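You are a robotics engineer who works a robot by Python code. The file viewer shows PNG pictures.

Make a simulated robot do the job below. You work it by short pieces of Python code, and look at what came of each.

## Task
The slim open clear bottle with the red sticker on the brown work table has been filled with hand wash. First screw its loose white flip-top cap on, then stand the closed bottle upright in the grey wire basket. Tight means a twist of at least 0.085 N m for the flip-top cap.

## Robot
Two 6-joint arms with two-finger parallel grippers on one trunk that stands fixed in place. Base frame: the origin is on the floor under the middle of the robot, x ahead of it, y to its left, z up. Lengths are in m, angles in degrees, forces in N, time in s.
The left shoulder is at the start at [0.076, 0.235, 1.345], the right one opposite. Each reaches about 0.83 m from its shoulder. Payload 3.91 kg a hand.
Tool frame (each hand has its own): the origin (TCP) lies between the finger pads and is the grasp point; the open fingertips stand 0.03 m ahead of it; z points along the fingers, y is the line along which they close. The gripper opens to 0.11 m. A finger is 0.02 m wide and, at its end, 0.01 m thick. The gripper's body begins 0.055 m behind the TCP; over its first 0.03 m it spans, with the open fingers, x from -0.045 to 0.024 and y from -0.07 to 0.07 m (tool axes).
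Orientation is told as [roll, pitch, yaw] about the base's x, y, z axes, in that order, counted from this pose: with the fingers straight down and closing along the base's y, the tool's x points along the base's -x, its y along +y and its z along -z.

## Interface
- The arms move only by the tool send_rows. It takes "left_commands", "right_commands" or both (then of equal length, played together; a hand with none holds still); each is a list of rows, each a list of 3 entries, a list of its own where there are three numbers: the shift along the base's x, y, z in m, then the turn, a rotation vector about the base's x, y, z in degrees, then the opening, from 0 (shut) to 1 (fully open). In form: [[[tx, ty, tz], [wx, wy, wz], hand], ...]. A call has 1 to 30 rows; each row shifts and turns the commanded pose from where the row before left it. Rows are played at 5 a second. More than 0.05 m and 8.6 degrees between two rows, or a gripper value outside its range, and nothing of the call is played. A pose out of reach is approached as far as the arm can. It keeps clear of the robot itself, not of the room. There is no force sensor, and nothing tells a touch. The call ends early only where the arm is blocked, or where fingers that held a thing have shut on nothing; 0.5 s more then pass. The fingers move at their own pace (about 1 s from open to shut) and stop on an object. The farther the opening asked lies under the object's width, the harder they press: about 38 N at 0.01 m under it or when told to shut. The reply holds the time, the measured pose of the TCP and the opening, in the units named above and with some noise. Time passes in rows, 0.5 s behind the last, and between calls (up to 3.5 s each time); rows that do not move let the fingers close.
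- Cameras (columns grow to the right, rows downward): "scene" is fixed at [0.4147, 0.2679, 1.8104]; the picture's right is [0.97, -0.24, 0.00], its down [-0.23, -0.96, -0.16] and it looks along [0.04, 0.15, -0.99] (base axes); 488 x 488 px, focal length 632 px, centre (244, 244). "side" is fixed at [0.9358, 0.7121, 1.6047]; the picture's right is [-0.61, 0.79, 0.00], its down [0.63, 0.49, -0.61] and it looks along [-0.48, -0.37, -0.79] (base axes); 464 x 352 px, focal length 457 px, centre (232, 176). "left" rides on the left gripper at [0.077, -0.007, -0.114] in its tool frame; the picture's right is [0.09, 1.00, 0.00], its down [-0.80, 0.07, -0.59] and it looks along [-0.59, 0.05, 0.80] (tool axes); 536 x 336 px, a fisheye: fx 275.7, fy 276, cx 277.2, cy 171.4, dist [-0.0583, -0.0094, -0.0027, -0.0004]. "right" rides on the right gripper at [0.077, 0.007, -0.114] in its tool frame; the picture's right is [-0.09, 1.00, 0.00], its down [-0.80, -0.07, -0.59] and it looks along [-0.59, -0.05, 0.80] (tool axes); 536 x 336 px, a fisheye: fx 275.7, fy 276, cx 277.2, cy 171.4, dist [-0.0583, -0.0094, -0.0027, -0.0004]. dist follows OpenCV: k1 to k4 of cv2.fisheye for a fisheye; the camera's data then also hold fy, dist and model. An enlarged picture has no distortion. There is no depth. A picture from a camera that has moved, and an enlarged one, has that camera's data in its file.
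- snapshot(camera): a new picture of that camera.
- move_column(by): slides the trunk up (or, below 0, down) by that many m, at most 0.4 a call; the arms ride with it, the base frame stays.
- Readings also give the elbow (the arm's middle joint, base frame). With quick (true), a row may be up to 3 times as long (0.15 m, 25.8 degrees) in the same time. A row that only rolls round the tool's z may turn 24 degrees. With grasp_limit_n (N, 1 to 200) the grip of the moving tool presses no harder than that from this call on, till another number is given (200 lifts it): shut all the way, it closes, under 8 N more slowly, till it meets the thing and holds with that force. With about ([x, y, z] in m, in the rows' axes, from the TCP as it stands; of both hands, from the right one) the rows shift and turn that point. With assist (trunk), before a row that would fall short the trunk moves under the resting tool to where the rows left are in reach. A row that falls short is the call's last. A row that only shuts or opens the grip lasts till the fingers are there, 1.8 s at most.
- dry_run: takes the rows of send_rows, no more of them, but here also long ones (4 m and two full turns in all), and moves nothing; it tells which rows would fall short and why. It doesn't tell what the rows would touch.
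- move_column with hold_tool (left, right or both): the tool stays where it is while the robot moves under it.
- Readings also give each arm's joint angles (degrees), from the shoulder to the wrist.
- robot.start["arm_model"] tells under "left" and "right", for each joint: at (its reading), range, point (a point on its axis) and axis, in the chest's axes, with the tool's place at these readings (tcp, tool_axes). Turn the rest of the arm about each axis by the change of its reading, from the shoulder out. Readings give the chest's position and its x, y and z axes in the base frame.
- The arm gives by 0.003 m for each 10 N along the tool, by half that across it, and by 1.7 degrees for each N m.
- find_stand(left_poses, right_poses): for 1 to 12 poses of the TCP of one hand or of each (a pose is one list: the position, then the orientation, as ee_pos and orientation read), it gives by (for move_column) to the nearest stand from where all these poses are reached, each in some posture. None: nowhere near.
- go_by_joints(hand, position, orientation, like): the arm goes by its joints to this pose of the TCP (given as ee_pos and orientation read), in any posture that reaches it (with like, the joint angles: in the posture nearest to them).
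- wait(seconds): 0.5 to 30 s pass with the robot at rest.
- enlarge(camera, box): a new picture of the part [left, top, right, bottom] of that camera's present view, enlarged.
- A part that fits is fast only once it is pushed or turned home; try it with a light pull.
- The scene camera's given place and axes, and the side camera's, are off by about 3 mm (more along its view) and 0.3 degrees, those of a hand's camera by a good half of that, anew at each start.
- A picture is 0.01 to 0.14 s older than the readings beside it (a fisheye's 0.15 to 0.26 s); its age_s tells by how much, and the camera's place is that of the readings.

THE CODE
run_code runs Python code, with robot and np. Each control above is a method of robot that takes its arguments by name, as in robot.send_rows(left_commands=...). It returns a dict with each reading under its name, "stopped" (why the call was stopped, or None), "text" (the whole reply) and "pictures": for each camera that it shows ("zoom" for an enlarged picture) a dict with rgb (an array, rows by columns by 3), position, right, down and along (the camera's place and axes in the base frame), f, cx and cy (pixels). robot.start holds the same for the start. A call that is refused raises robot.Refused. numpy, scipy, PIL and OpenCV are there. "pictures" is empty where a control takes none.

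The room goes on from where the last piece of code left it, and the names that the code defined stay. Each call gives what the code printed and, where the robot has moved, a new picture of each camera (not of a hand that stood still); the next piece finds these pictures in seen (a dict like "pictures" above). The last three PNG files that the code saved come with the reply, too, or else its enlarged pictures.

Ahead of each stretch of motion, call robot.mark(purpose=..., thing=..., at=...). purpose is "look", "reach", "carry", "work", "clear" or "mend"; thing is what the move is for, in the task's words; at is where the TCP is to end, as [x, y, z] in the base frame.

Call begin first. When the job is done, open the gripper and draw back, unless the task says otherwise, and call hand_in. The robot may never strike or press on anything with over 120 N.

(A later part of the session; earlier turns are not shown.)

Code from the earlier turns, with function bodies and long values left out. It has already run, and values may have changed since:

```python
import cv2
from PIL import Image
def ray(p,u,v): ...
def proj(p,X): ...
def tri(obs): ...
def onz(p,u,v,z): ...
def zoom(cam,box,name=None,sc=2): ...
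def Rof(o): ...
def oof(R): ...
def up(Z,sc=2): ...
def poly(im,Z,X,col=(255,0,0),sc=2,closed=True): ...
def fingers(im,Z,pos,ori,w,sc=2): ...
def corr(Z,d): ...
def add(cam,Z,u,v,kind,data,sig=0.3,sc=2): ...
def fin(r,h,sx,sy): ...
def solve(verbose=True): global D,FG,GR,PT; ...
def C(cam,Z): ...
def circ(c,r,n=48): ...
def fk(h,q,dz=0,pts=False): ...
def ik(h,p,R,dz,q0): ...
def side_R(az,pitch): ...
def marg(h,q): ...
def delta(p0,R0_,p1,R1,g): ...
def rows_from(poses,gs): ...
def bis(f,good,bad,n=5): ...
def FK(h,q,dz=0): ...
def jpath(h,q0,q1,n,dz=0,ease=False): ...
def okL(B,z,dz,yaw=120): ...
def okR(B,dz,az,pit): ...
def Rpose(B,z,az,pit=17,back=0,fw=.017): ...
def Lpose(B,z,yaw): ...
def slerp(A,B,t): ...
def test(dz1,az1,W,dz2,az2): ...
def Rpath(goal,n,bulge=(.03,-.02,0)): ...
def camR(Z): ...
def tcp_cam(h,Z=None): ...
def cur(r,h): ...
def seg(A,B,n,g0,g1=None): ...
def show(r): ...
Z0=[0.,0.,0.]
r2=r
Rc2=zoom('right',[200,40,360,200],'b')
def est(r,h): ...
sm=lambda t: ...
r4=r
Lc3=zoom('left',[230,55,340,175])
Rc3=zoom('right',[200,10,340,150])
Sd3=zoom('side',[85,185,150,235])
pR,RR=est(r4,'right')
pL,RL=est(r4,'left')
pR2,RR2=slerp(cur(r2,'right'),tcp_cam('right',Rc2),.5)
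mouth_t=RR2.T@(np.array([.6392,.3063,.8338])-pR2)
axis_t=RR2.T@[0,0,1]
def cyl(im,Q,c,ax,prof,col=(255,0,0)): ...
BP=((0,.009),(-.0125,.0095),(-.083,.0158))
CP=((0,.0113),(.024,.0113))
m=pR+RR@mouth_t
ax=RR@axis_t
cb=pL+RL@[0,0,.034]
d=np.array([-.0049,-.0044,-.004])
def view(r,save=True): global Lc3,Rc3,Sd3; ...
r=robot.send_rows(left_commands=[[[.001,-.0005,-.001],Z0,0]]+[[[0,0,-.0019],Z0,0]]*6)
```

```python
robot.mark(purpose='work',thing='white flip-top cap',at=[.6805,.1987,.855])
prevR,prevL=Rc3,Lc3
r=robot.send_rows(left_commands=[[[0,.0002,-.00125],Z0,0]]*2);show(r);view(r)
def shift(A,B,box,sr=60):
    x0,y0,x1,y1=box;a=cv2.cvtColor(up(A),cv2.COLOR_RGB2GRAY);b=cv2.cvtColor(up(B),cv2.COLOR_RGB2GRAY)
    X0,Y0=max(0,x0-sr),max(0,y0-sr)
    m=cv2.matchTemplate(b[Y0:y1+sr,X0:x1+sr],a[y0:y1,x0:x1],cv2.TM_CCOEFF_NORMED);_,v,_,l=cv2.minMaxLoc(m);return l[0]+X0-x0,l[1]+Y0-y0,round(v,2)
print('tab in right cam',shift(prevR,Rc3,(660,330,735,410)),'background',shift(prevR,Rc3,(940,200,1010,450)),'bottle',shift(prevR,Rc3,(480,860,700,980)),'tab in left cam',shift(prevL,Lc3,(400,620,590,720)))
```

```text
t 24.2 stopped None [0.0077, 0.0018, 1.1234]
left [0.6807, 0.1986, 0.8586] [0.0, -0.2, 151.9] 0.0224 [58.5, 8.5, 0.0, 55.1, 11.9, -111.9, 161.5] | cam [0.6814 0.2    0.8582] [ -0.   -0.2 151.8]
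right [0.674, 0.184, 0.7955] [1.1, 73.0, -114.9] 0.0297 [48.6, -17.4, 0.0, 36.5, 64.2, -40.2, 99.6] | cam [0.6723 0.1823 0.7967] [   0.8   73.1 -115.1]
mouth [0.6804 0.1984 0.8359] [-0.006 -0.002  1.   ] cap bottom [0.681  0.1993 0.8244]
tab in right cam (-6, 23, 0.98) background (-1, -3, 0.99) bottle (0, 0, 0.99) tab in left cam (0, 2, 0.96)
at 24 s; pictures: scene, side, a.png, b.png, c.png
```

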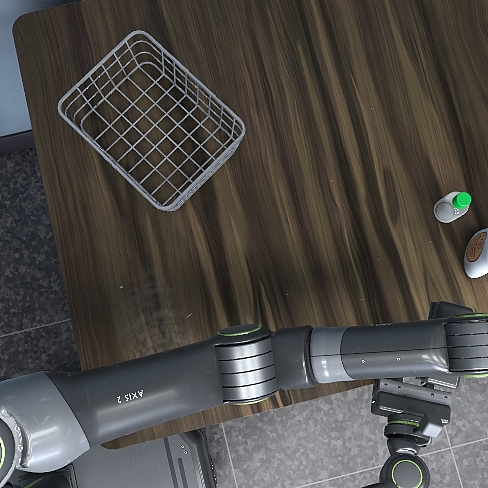

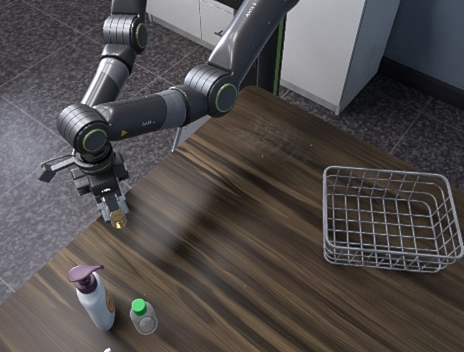

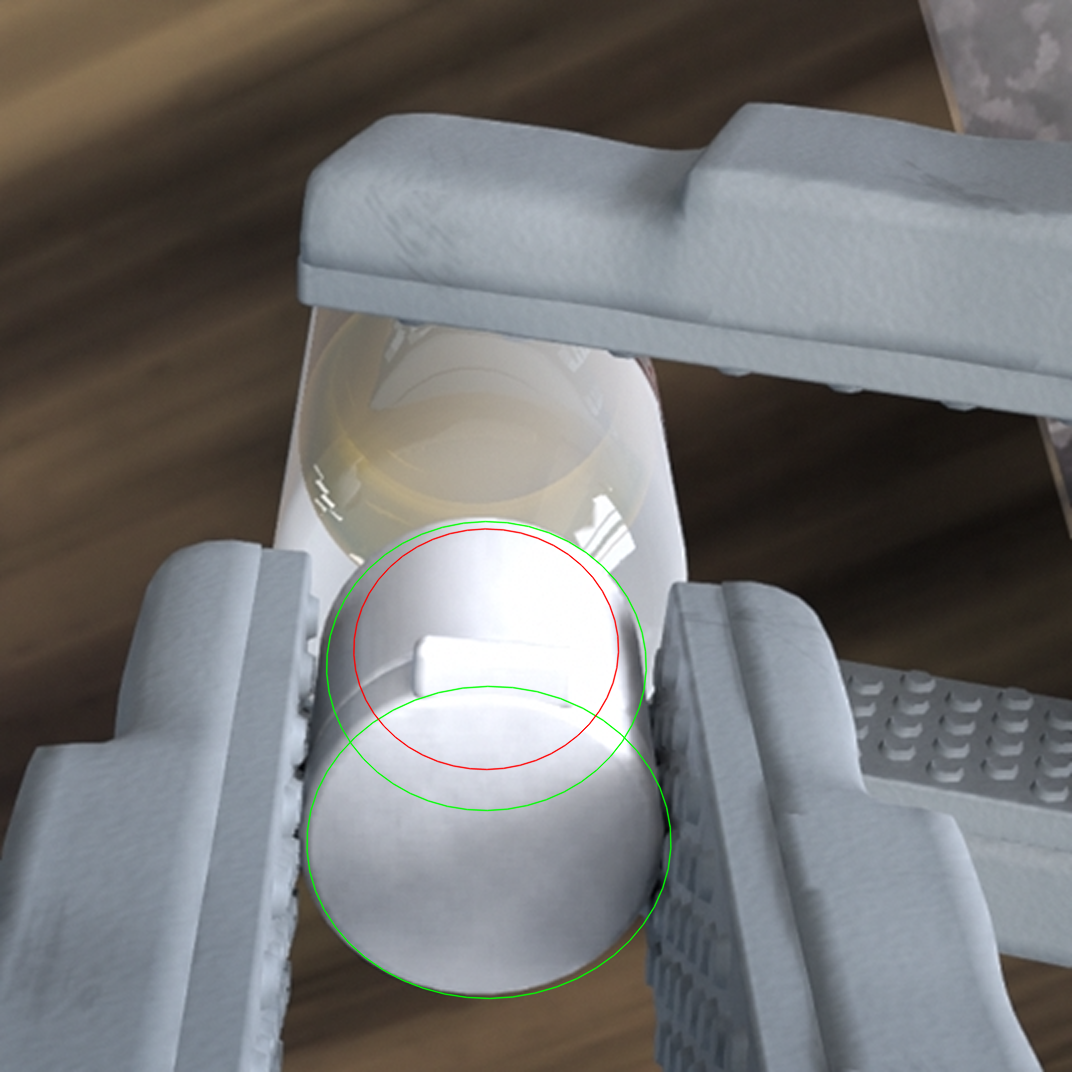

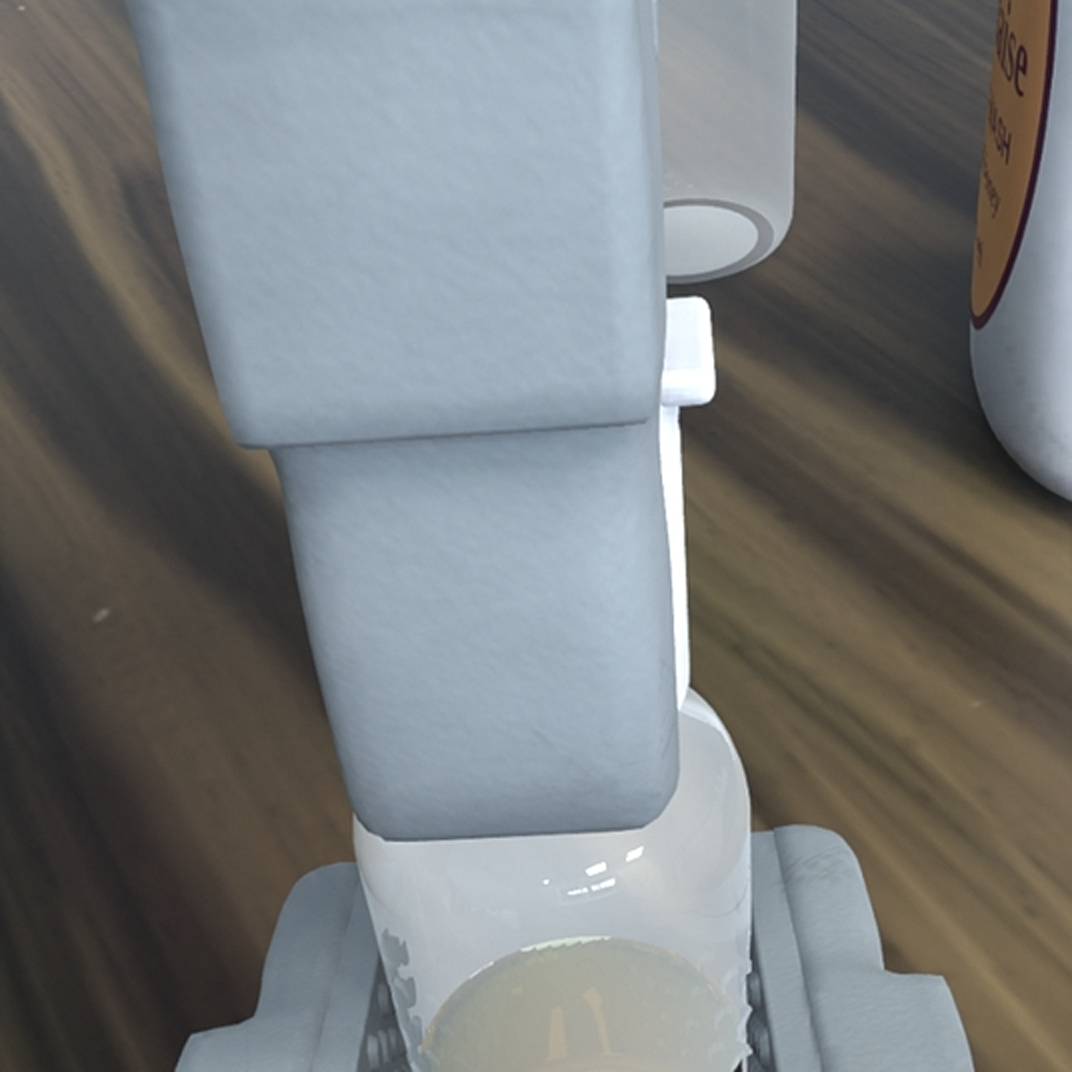

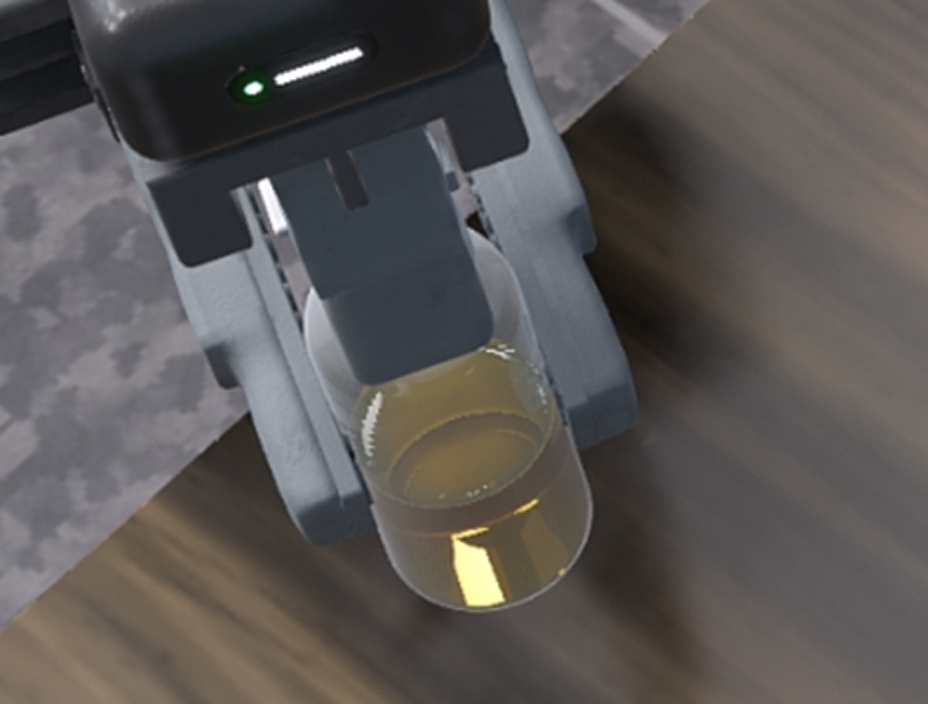

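```python
def turn(deg,dzs,n):
    rows=[[[0,0,dzs/n],[0,0,deg/n],0]]*n
    tx=robot.dry_run(left_commands=rows)['text']
    assert tx.startswith('every'),tx
    r=robot.send_rows(left_commands=rows);show(r);return r
r=turn(-88,-.0012,11);view(r)
```

```text
t 26.9 stopped None [0.0077, 0.0018, 1.1234]
left [0.6799, 0.1986, 0.858] [-0.3, -0.1, 63.8] 0.0224 [58.1, 8.6, 0.0, 55.8, 12.1, -111.7, 73.4] | cam [0.6798 0.1986 0.8578] [-0.3  0.  63.7]
right [0.6739, 0.1839, 0.7953] [1.2, 72.9, -114.7] 0.0297 [48.6, -17.4, 0.0, 36.5, 64.0, -40.3, 99.7] | cam [0.6722 0.1822 0.7965] [   1.    73.  -114.9]
mouth [0.6803 0.1984 0.8357] [-0.007 -0.001  1.   ] cap bottom [0.68   0.1985 0.8239]
at 27 s; pictures: scene, left, side, a.png, b.png, c.png
```

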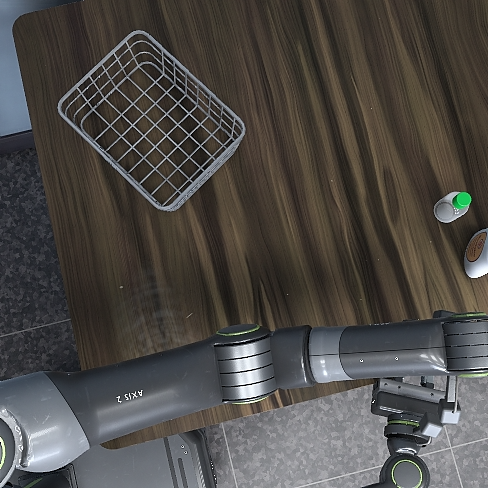

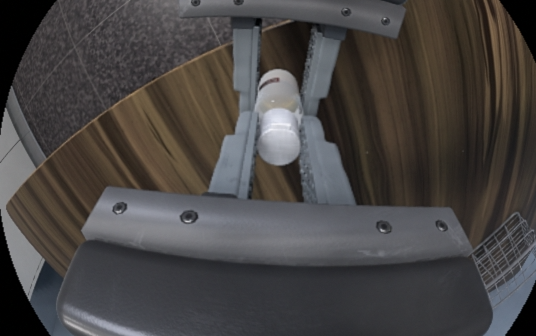

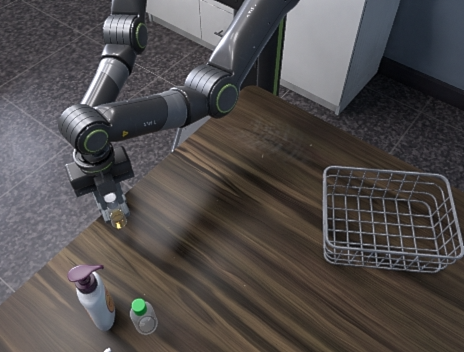

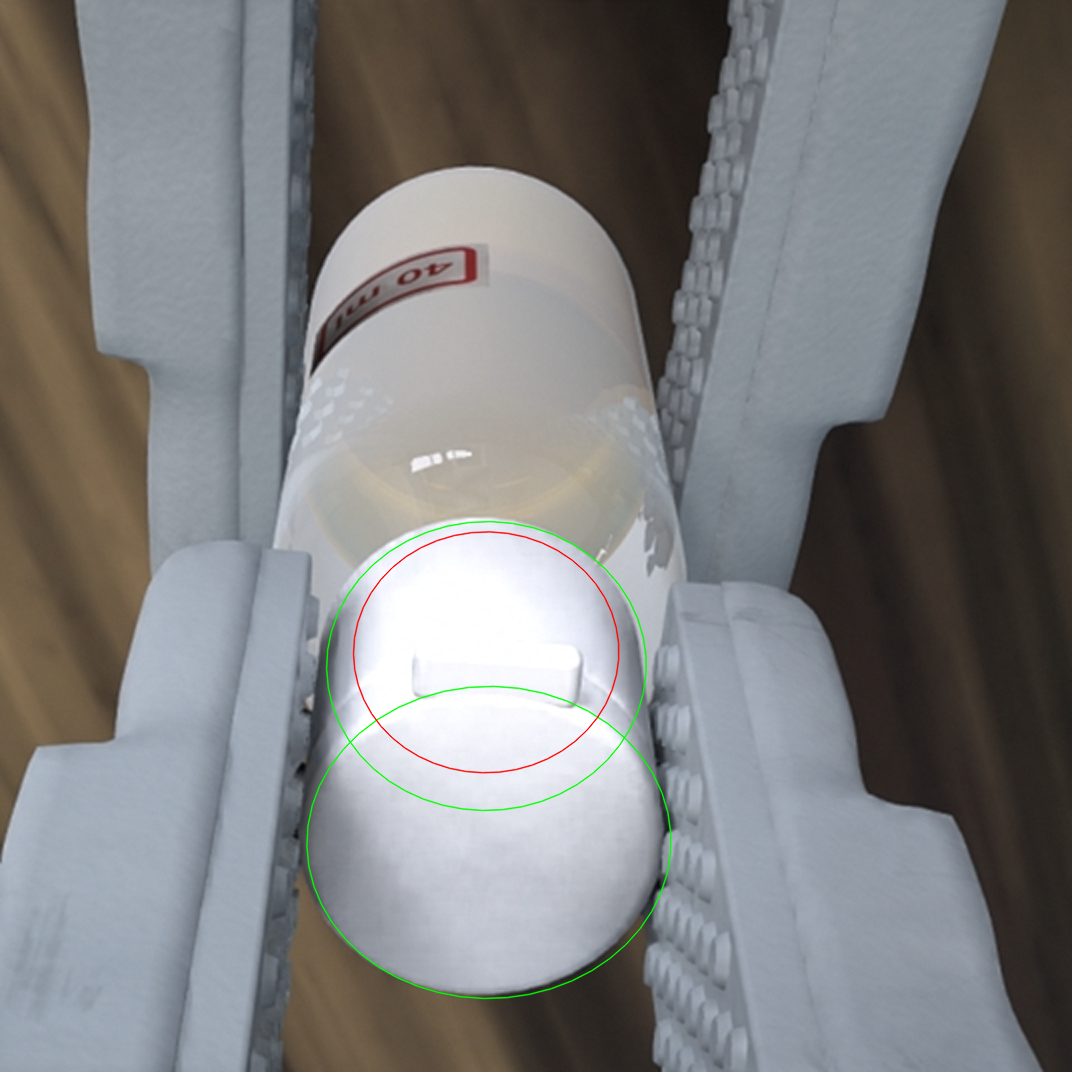

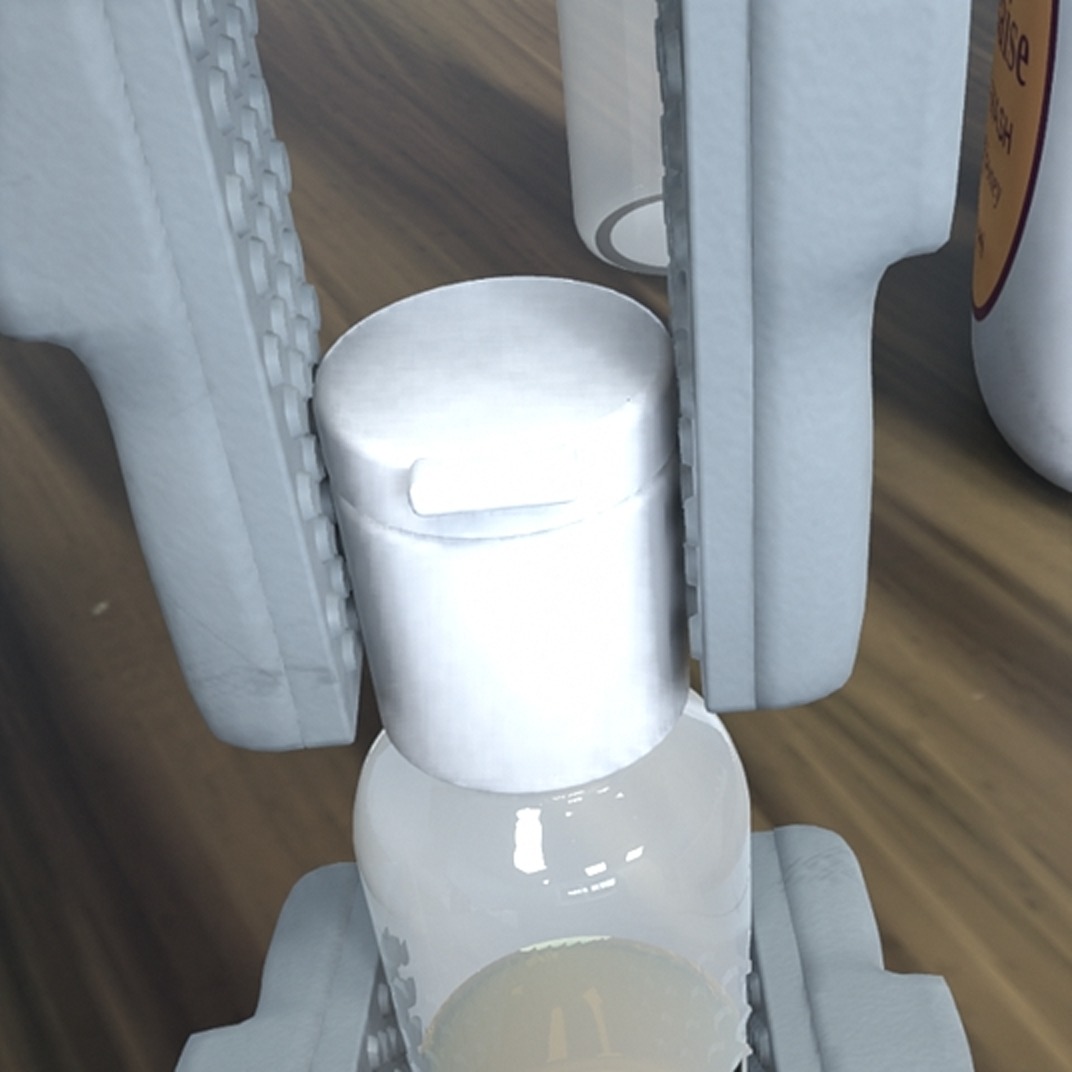

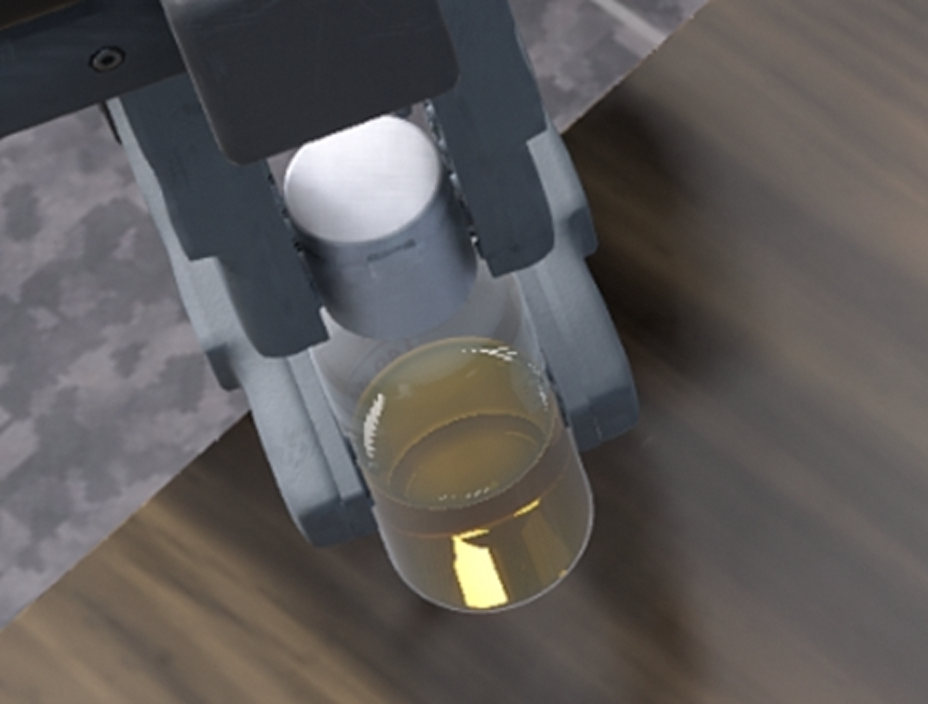

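```python
Rq=Rc3;St0=zoom('right',[240,130,320,205])
r=turn(-180,-.0014,22);view(r)
St1=zoom('right',[240,130,320,205])
print('sticker',shift(St0,St1,(450,420,750,700),150))
```

```text
t 31.7 stopped None [0.0076, 0.0018, 1.1234]
left [0.6802, 0.1992, 0.8563] [0.0, -0.3, -116.0] 0.0224 [58.3, 8.7, 0.0, 55.0, 12.5, -111.5, -106.6] | cam [0.6804 0.2007 0.8557] [  -0.    -0.3 -116.1]
right [0.6739, 0.1843, 0.7952] [1.1, 72.9, -114.8] 0.0297 [48.6, -17.4, 0.0, 36.4, 64.0, -40.2, 99.6] | cam [0.6722 0.1826 0.7964] [   0.9   73.  -115. ]
mouth [0.6803 0.1988 0.8356] [-0.006 -0.001  1.   ] cap bottom [0.6802 0.1998 0.822 ]
sticker (0, 0, 1.0)
at 32 s; pictures: scene, left, side, a.png, b.png, c.png
```

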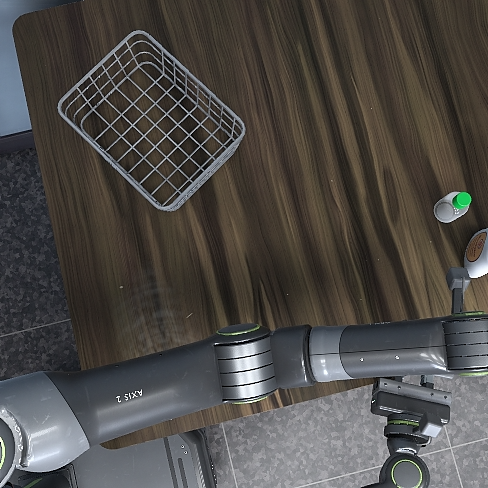

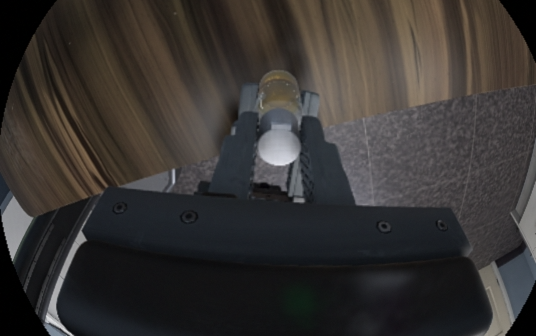

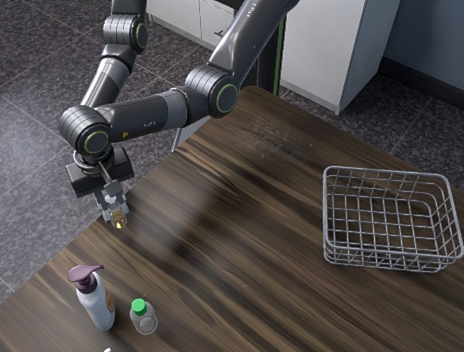

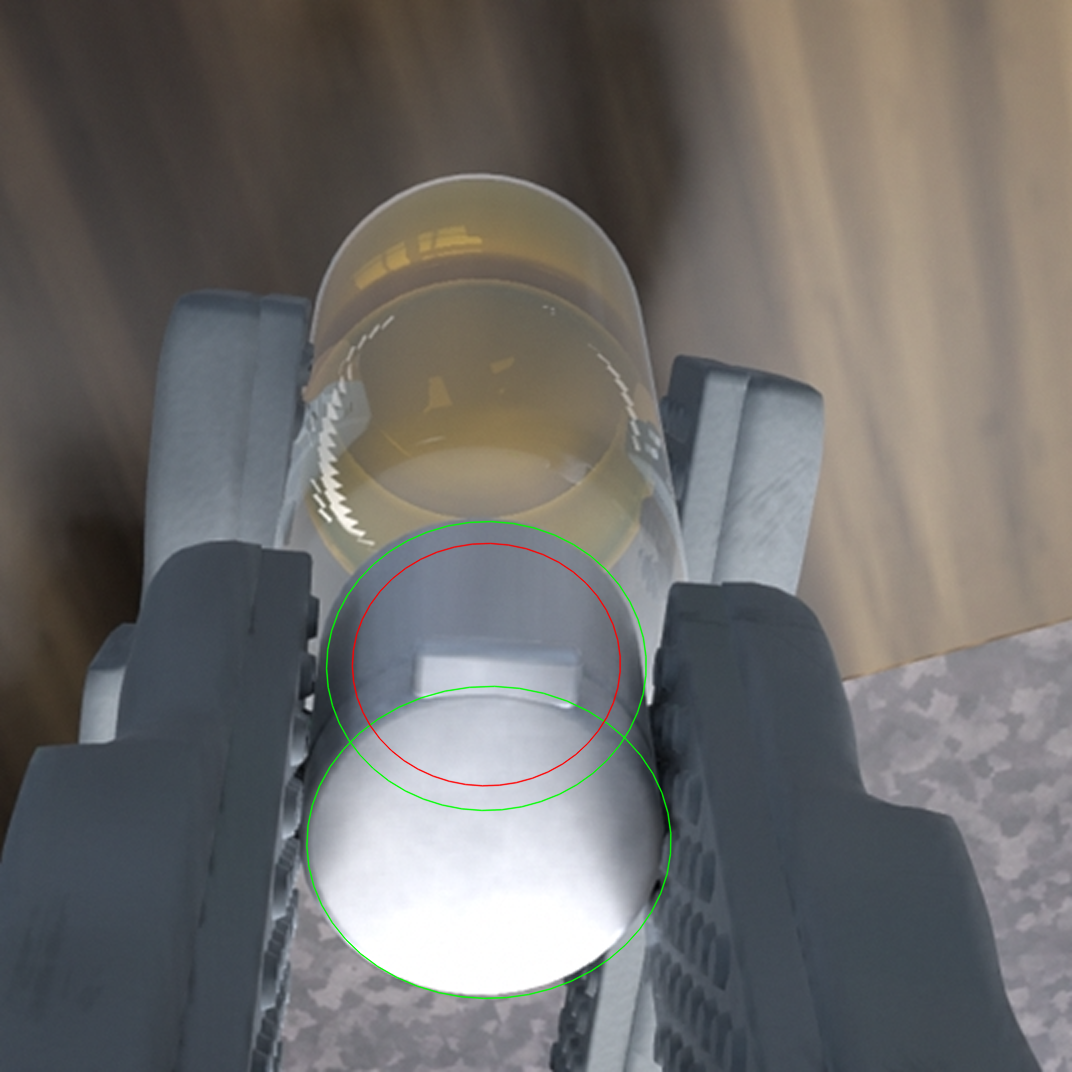

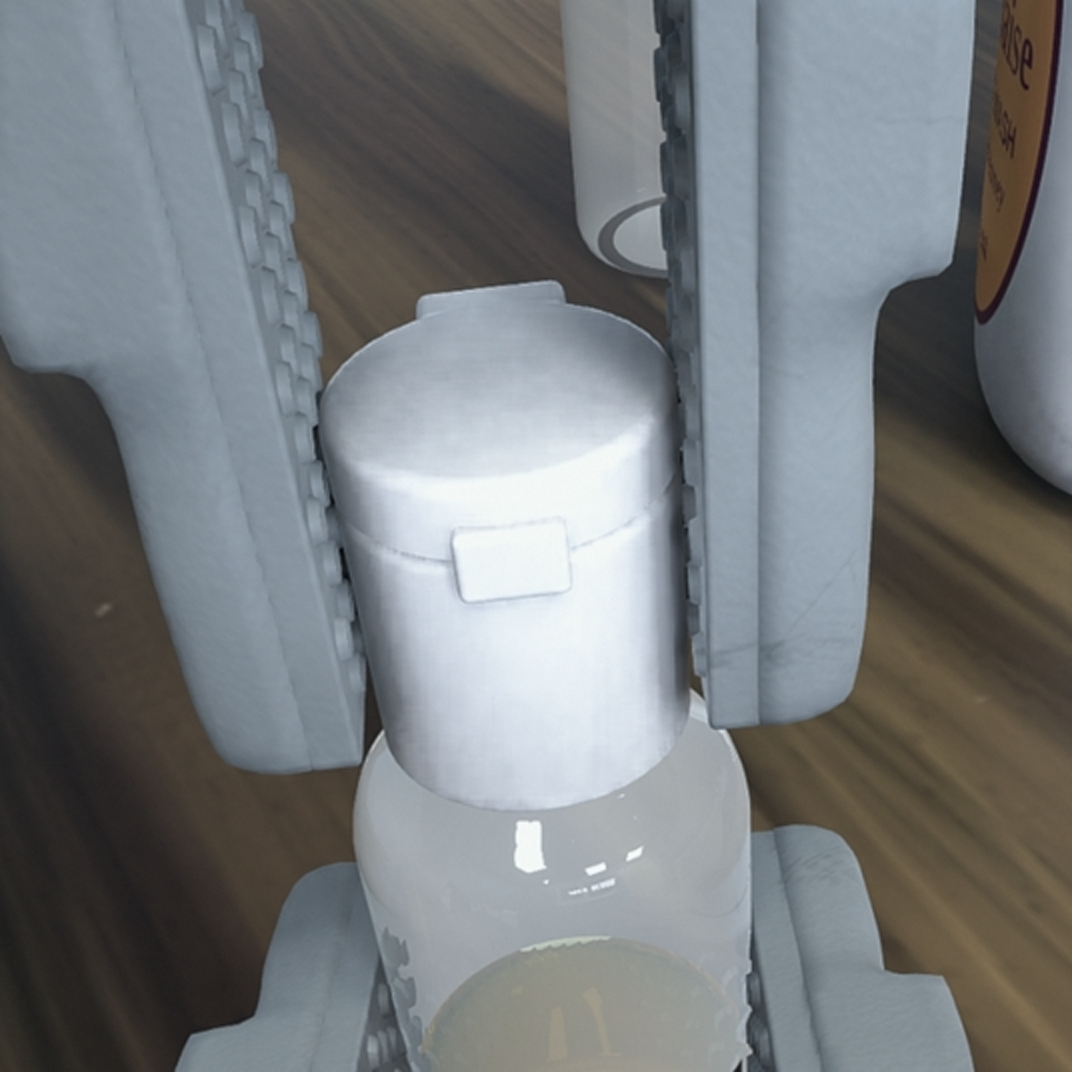

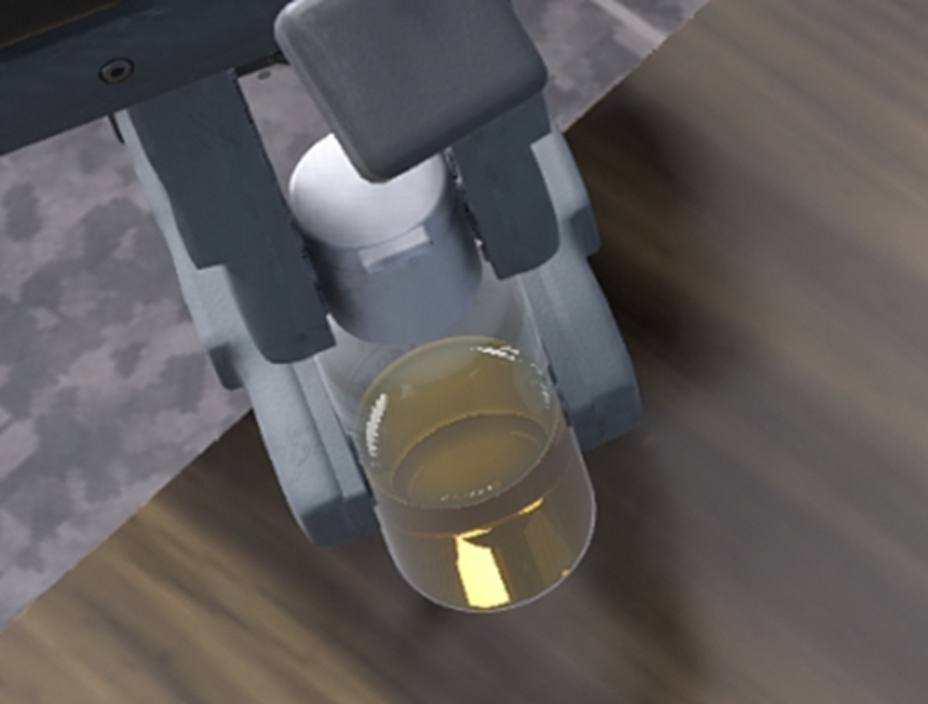

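```python
prevL=Lc3
r=turn(-60,-.0004,10);view(r)
St1=zoom('right',[240,130,320,205])
print('sticker',shift(St0,St1,(450,420,750,700),150),'tab',shift(prevL,Lc3,(400,620,590,720),100))
```

```text
t 34.0 stopped None [0.0077, 0.0018, 1.1234]
left [0.6802, 0.1994, 0.8559] [-0.1, -0.3, -176.3] 0.0224 [58.4, 8.6, 0.0, 54.7, 12.1, -111.5, -166.8] | cam [0.6812 0.1998 0.8558] [ 1.000e-01 -3.000e-01 -1.761e+02]
right [0.6725, 0.1843, 0.7954] [0.5, 72.9, -115.6] 0.0297 [48.5, -17.5, 0.0, 36.5, 63.9, -40.2, 100.0] | cam [0.6715 0.1839 0.7955] [   0.3   73.  -115.6]
mouth [0.6794 0.1994 0.8352] [-0.003 -0.001  1.   ] cap bottom [0.6805 0.1996 0.8218]
sticker (0, 0, 1.0) tab (7, -15, 0.56)
at 34 s; pictures: scene, left, side, a.png, b.png, c.png
```

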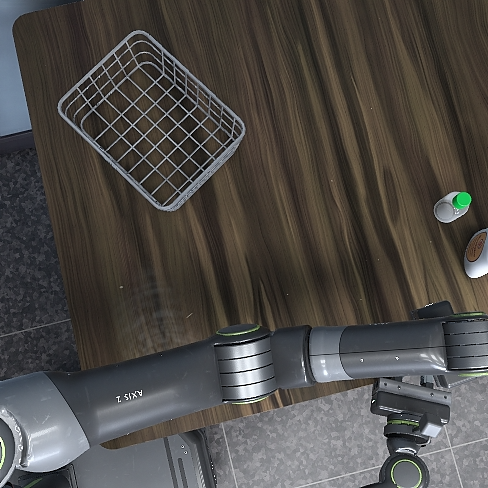

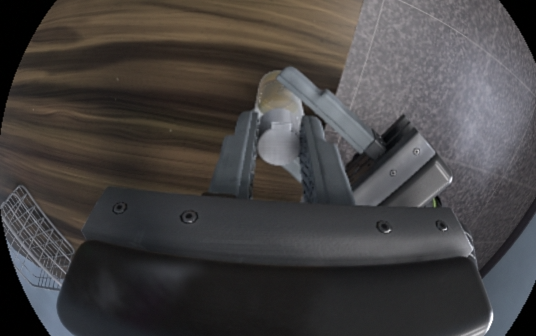

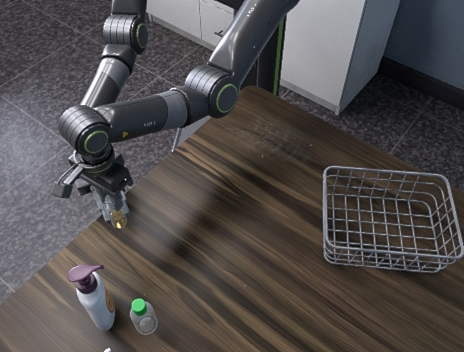

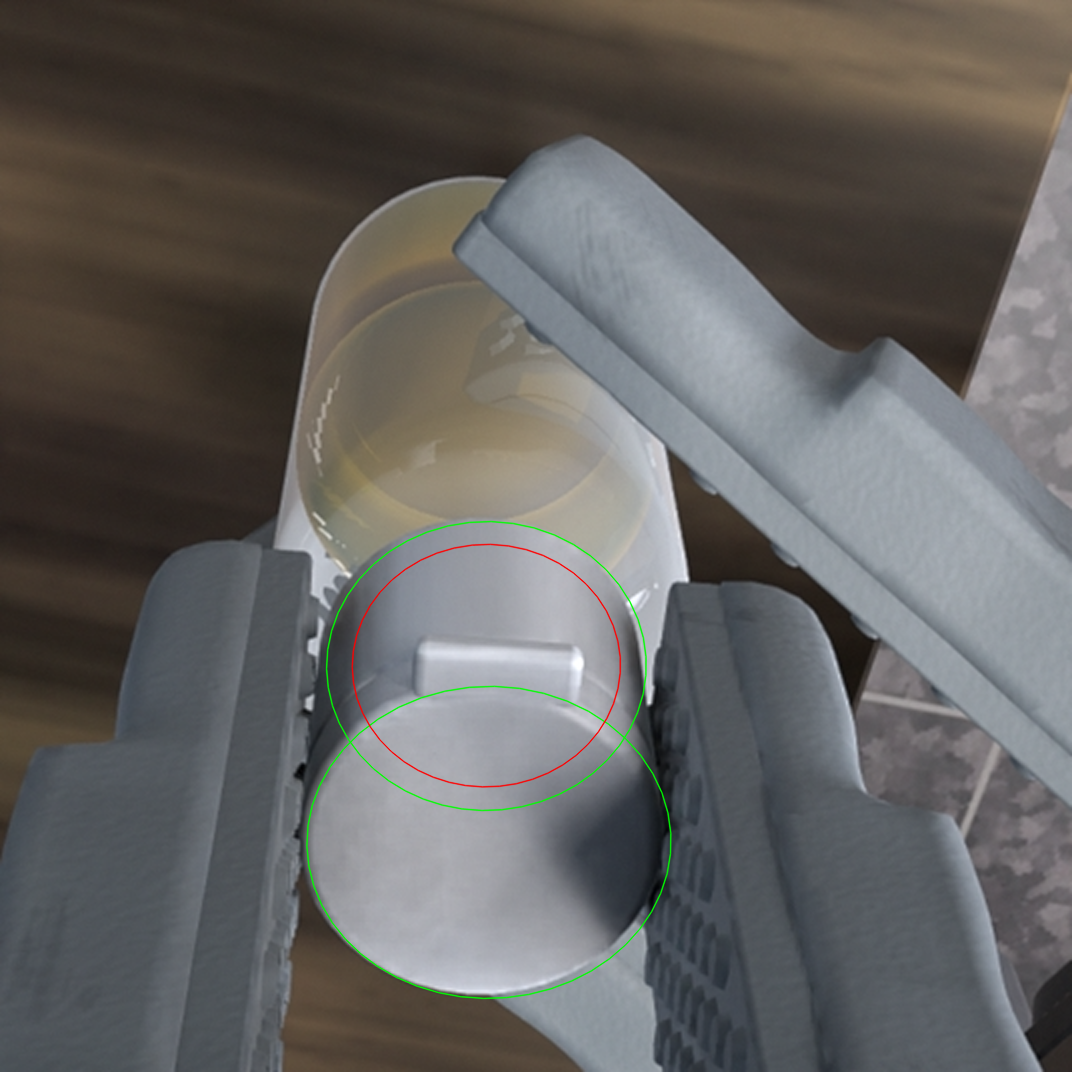

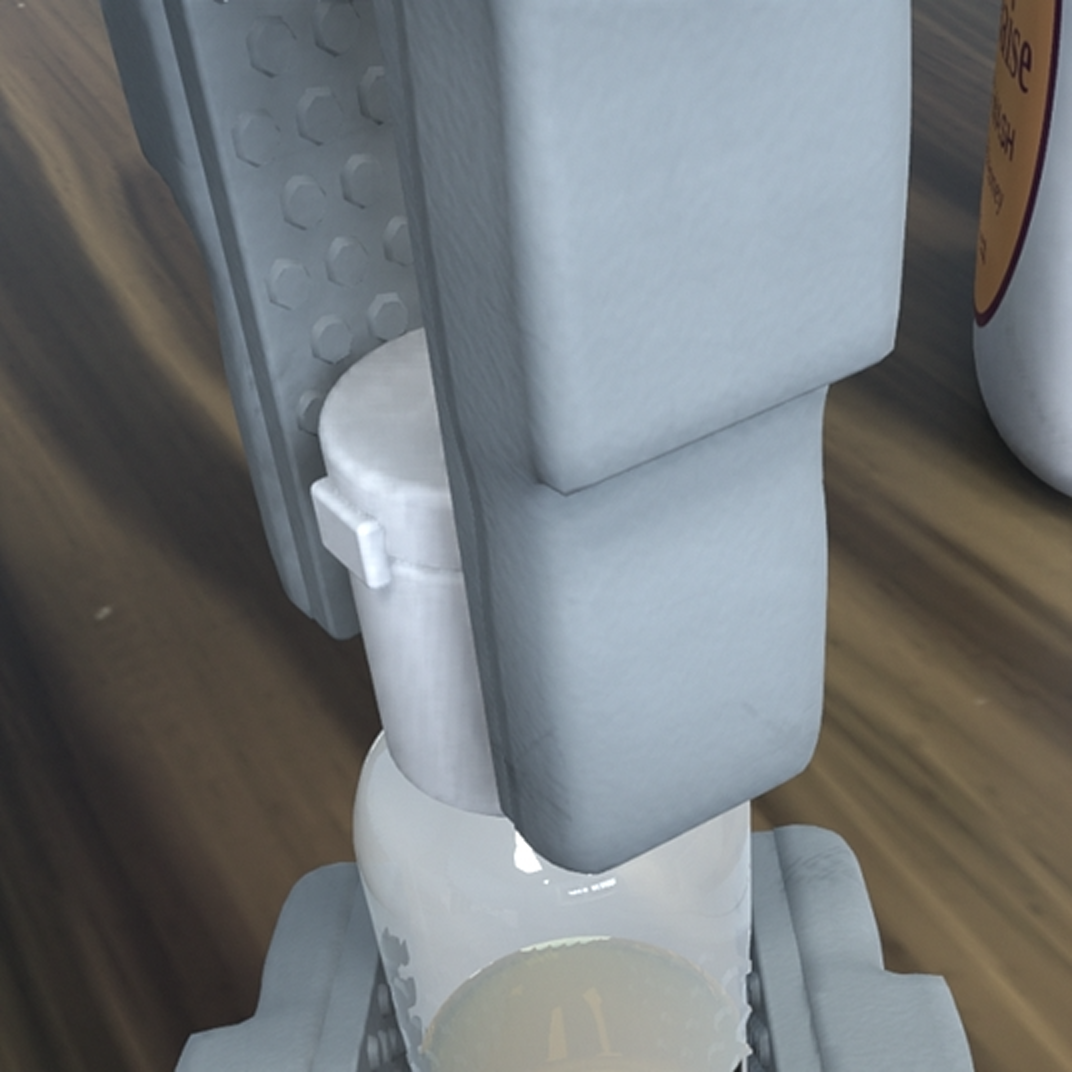

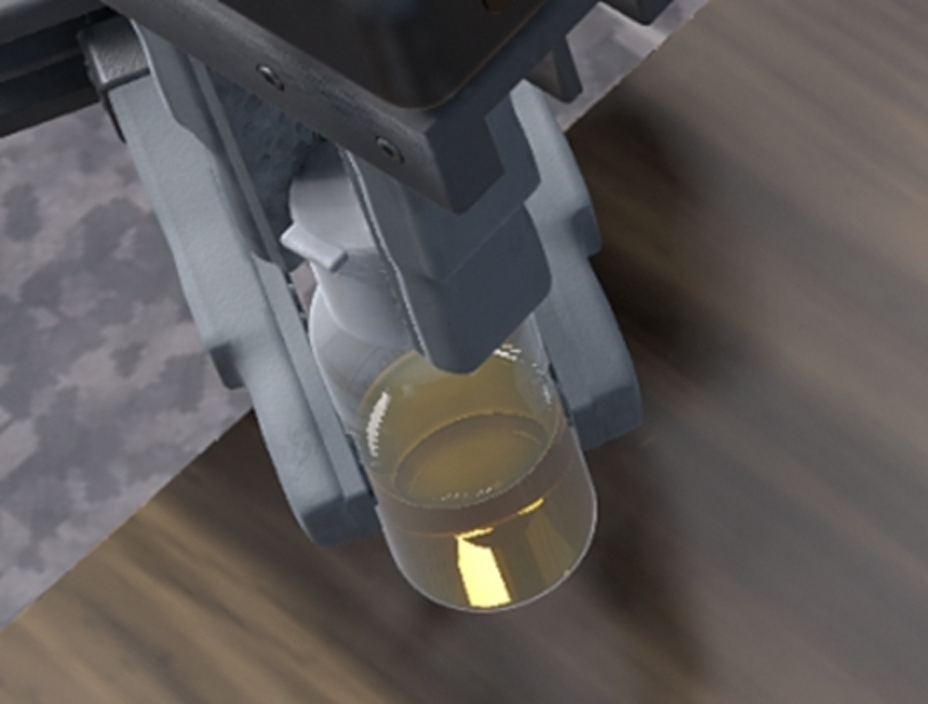

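```python
g=.35
steps=[10,18,20,21,21,21,21,20,18,10]
rows=[[Z0,Z0,g]]+[[[0,0,.00005],[0,0,a],g] for a in steps]+[[Z0,Z0,g],[Z0,Z0,0]]
print(robot.dry_run(left_commands=rows)['text'])
r=robot.send_rows(left_commands=rows,grasp_limit_n=16);show(r);view(r);La,Ra=Lc3,Rc3
r=turn(-56,-.0005,8);view(r)
St1=zoom('right',[240,130,320,205])
print('sticker',shift(St0,St1,(450,420,750,700),150))
Image.fromarray(np.hstack([up(La)[450:1050,200:800],up(Lc3)[450:1050,200:800]])).save('a.png')
```

```text
every row is in reach
t 38.3 stopped None [0.0077, 0.0019, 1.1234]
left [0.6798, 0.199, 0.8564] [-0.1, -0.2, 4.0] 0.0225 [58.0, 8.5, 0.0, 55.5, 12.1, -111.6, 13.5] | cam [0.6805 0.1996 0.8548] [-0.1 -0.2  4. ]
right [0.6723, 0.184, 0.7959] [0.8, 73.1, -115.1] 0.0297 [48.4, -17.5, 0.0, 36.8, 63.8, -40.3, 99.9] | cam [0.672  0.1826 0.7959] [   0.5   73.  -115.4]
mouth [0.6794 0.1986 0.8357] [-0.005 -0.003  1.   ] cap bottom [0.6803 0.1992 0.8216]
t 40.4 stopped None [0.0077, 0.0018, 1.1234]
left [0.6797, 0.1992, 0.8559] [-0.1, -0.1, -52.3] 0.0224 [58.0, 8.6, 0.0, 55.5, 12.3, -111.5, -42.6] | cam [0.68   0.2003 0.856 ] [ -0.1  -0.2 -52.2]
right [0.6722, 0.1841, 0.7959] [0.9, 73.0, -115.0] 0.0297 [48.4, -17.5, 0.0, 36.8, 63.7, -40.3, 100.1] | cam [0.6719 0.1828 0.7959] [   0.6   72.9 -115.3]
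mouth [0.6793 0.1988 0.8356] [-0.005 -0.001  1.   ] cap bottom [0.6799 0.1996 0.8219]
sticker (0, 0, 1.0)
at 40 s; pictures: scene, left, side, b.png, c.png, a.png
```

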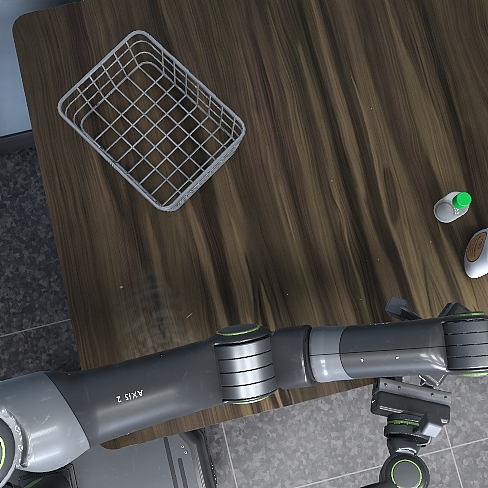

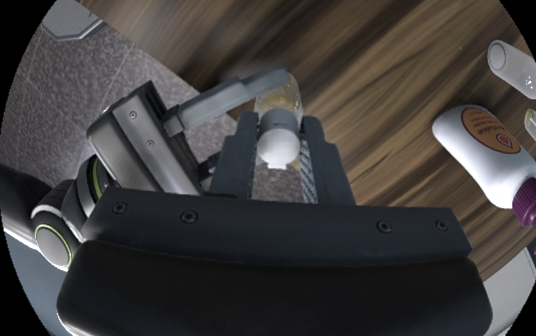

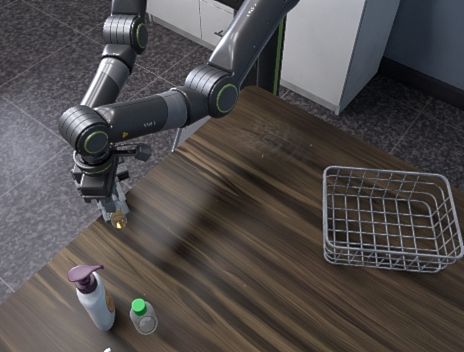

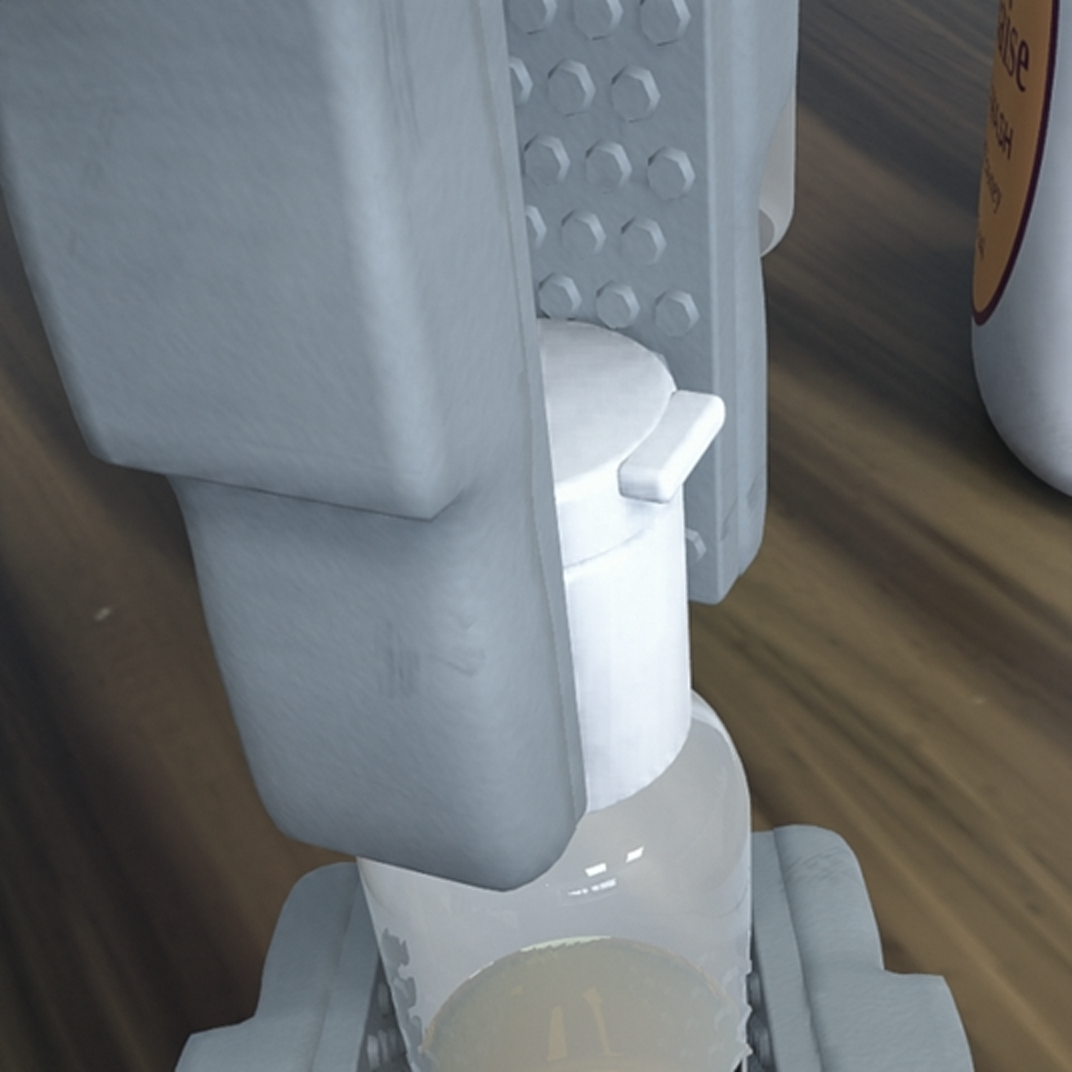

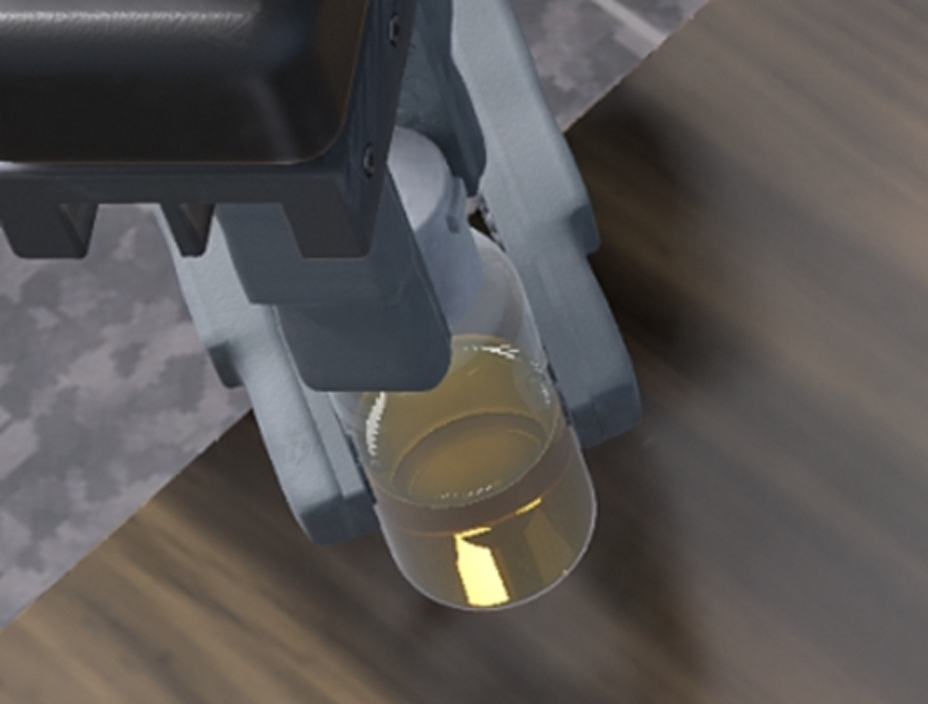

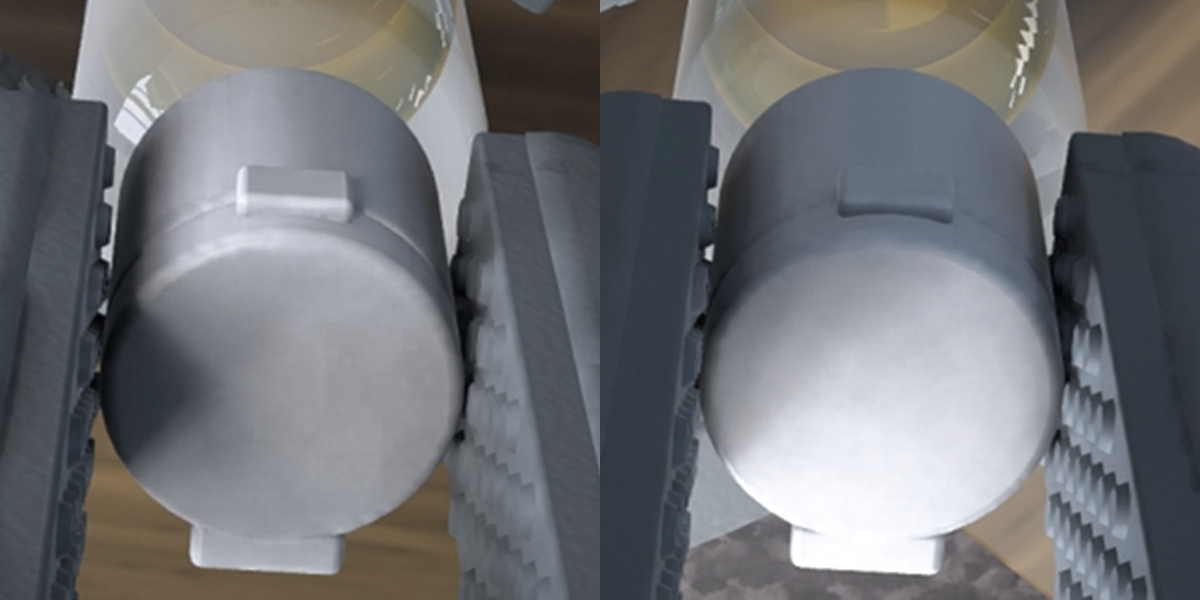

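```python
r=turn(-60,-.0004,8);view(r)
St1=zoom('right',[240,130,320,205])
print('sticker',shift(St0,St1,(450,420,750,700),150))
Image.fromarray(np.hstack([up(La)[450:1050,200:800],up(Lc3)[450:1050,200:800]])).save('a.png')
```

```text
t 42.3 stopped None [0.0076, 0.0019, 1.1234]
left [0.6797, 0.2003, 0.8542] [0.2, -0.3, -112.0] 0.0224 [57.9, 8.6, 0.0, 55.5, 12.4, -111.4, -102.4] | cam [0.68   0.2015 0.8548] [ 1.00e-01 -3.00e-01 -1.12e+02]
right [0.6721, 0.1842, 0.7956] [1.2, 72.9, -115.0] 0.0297 [48.3, -17.6, 0.0, 37.0, 63.4, -40.1, 100.2] | cam [0.6729 0.1823 0.7961] [   1.    73.  -115.1]
mouth [0.6798 0.1986 0.8356] [-0.006 -0.     1.   ] cap bottom [0.6799 0.2007 0.8205]
sticker (0, 0, 1.0)
at 42 s; pictures: scene, left, side, b.png, c.png, a.png
```

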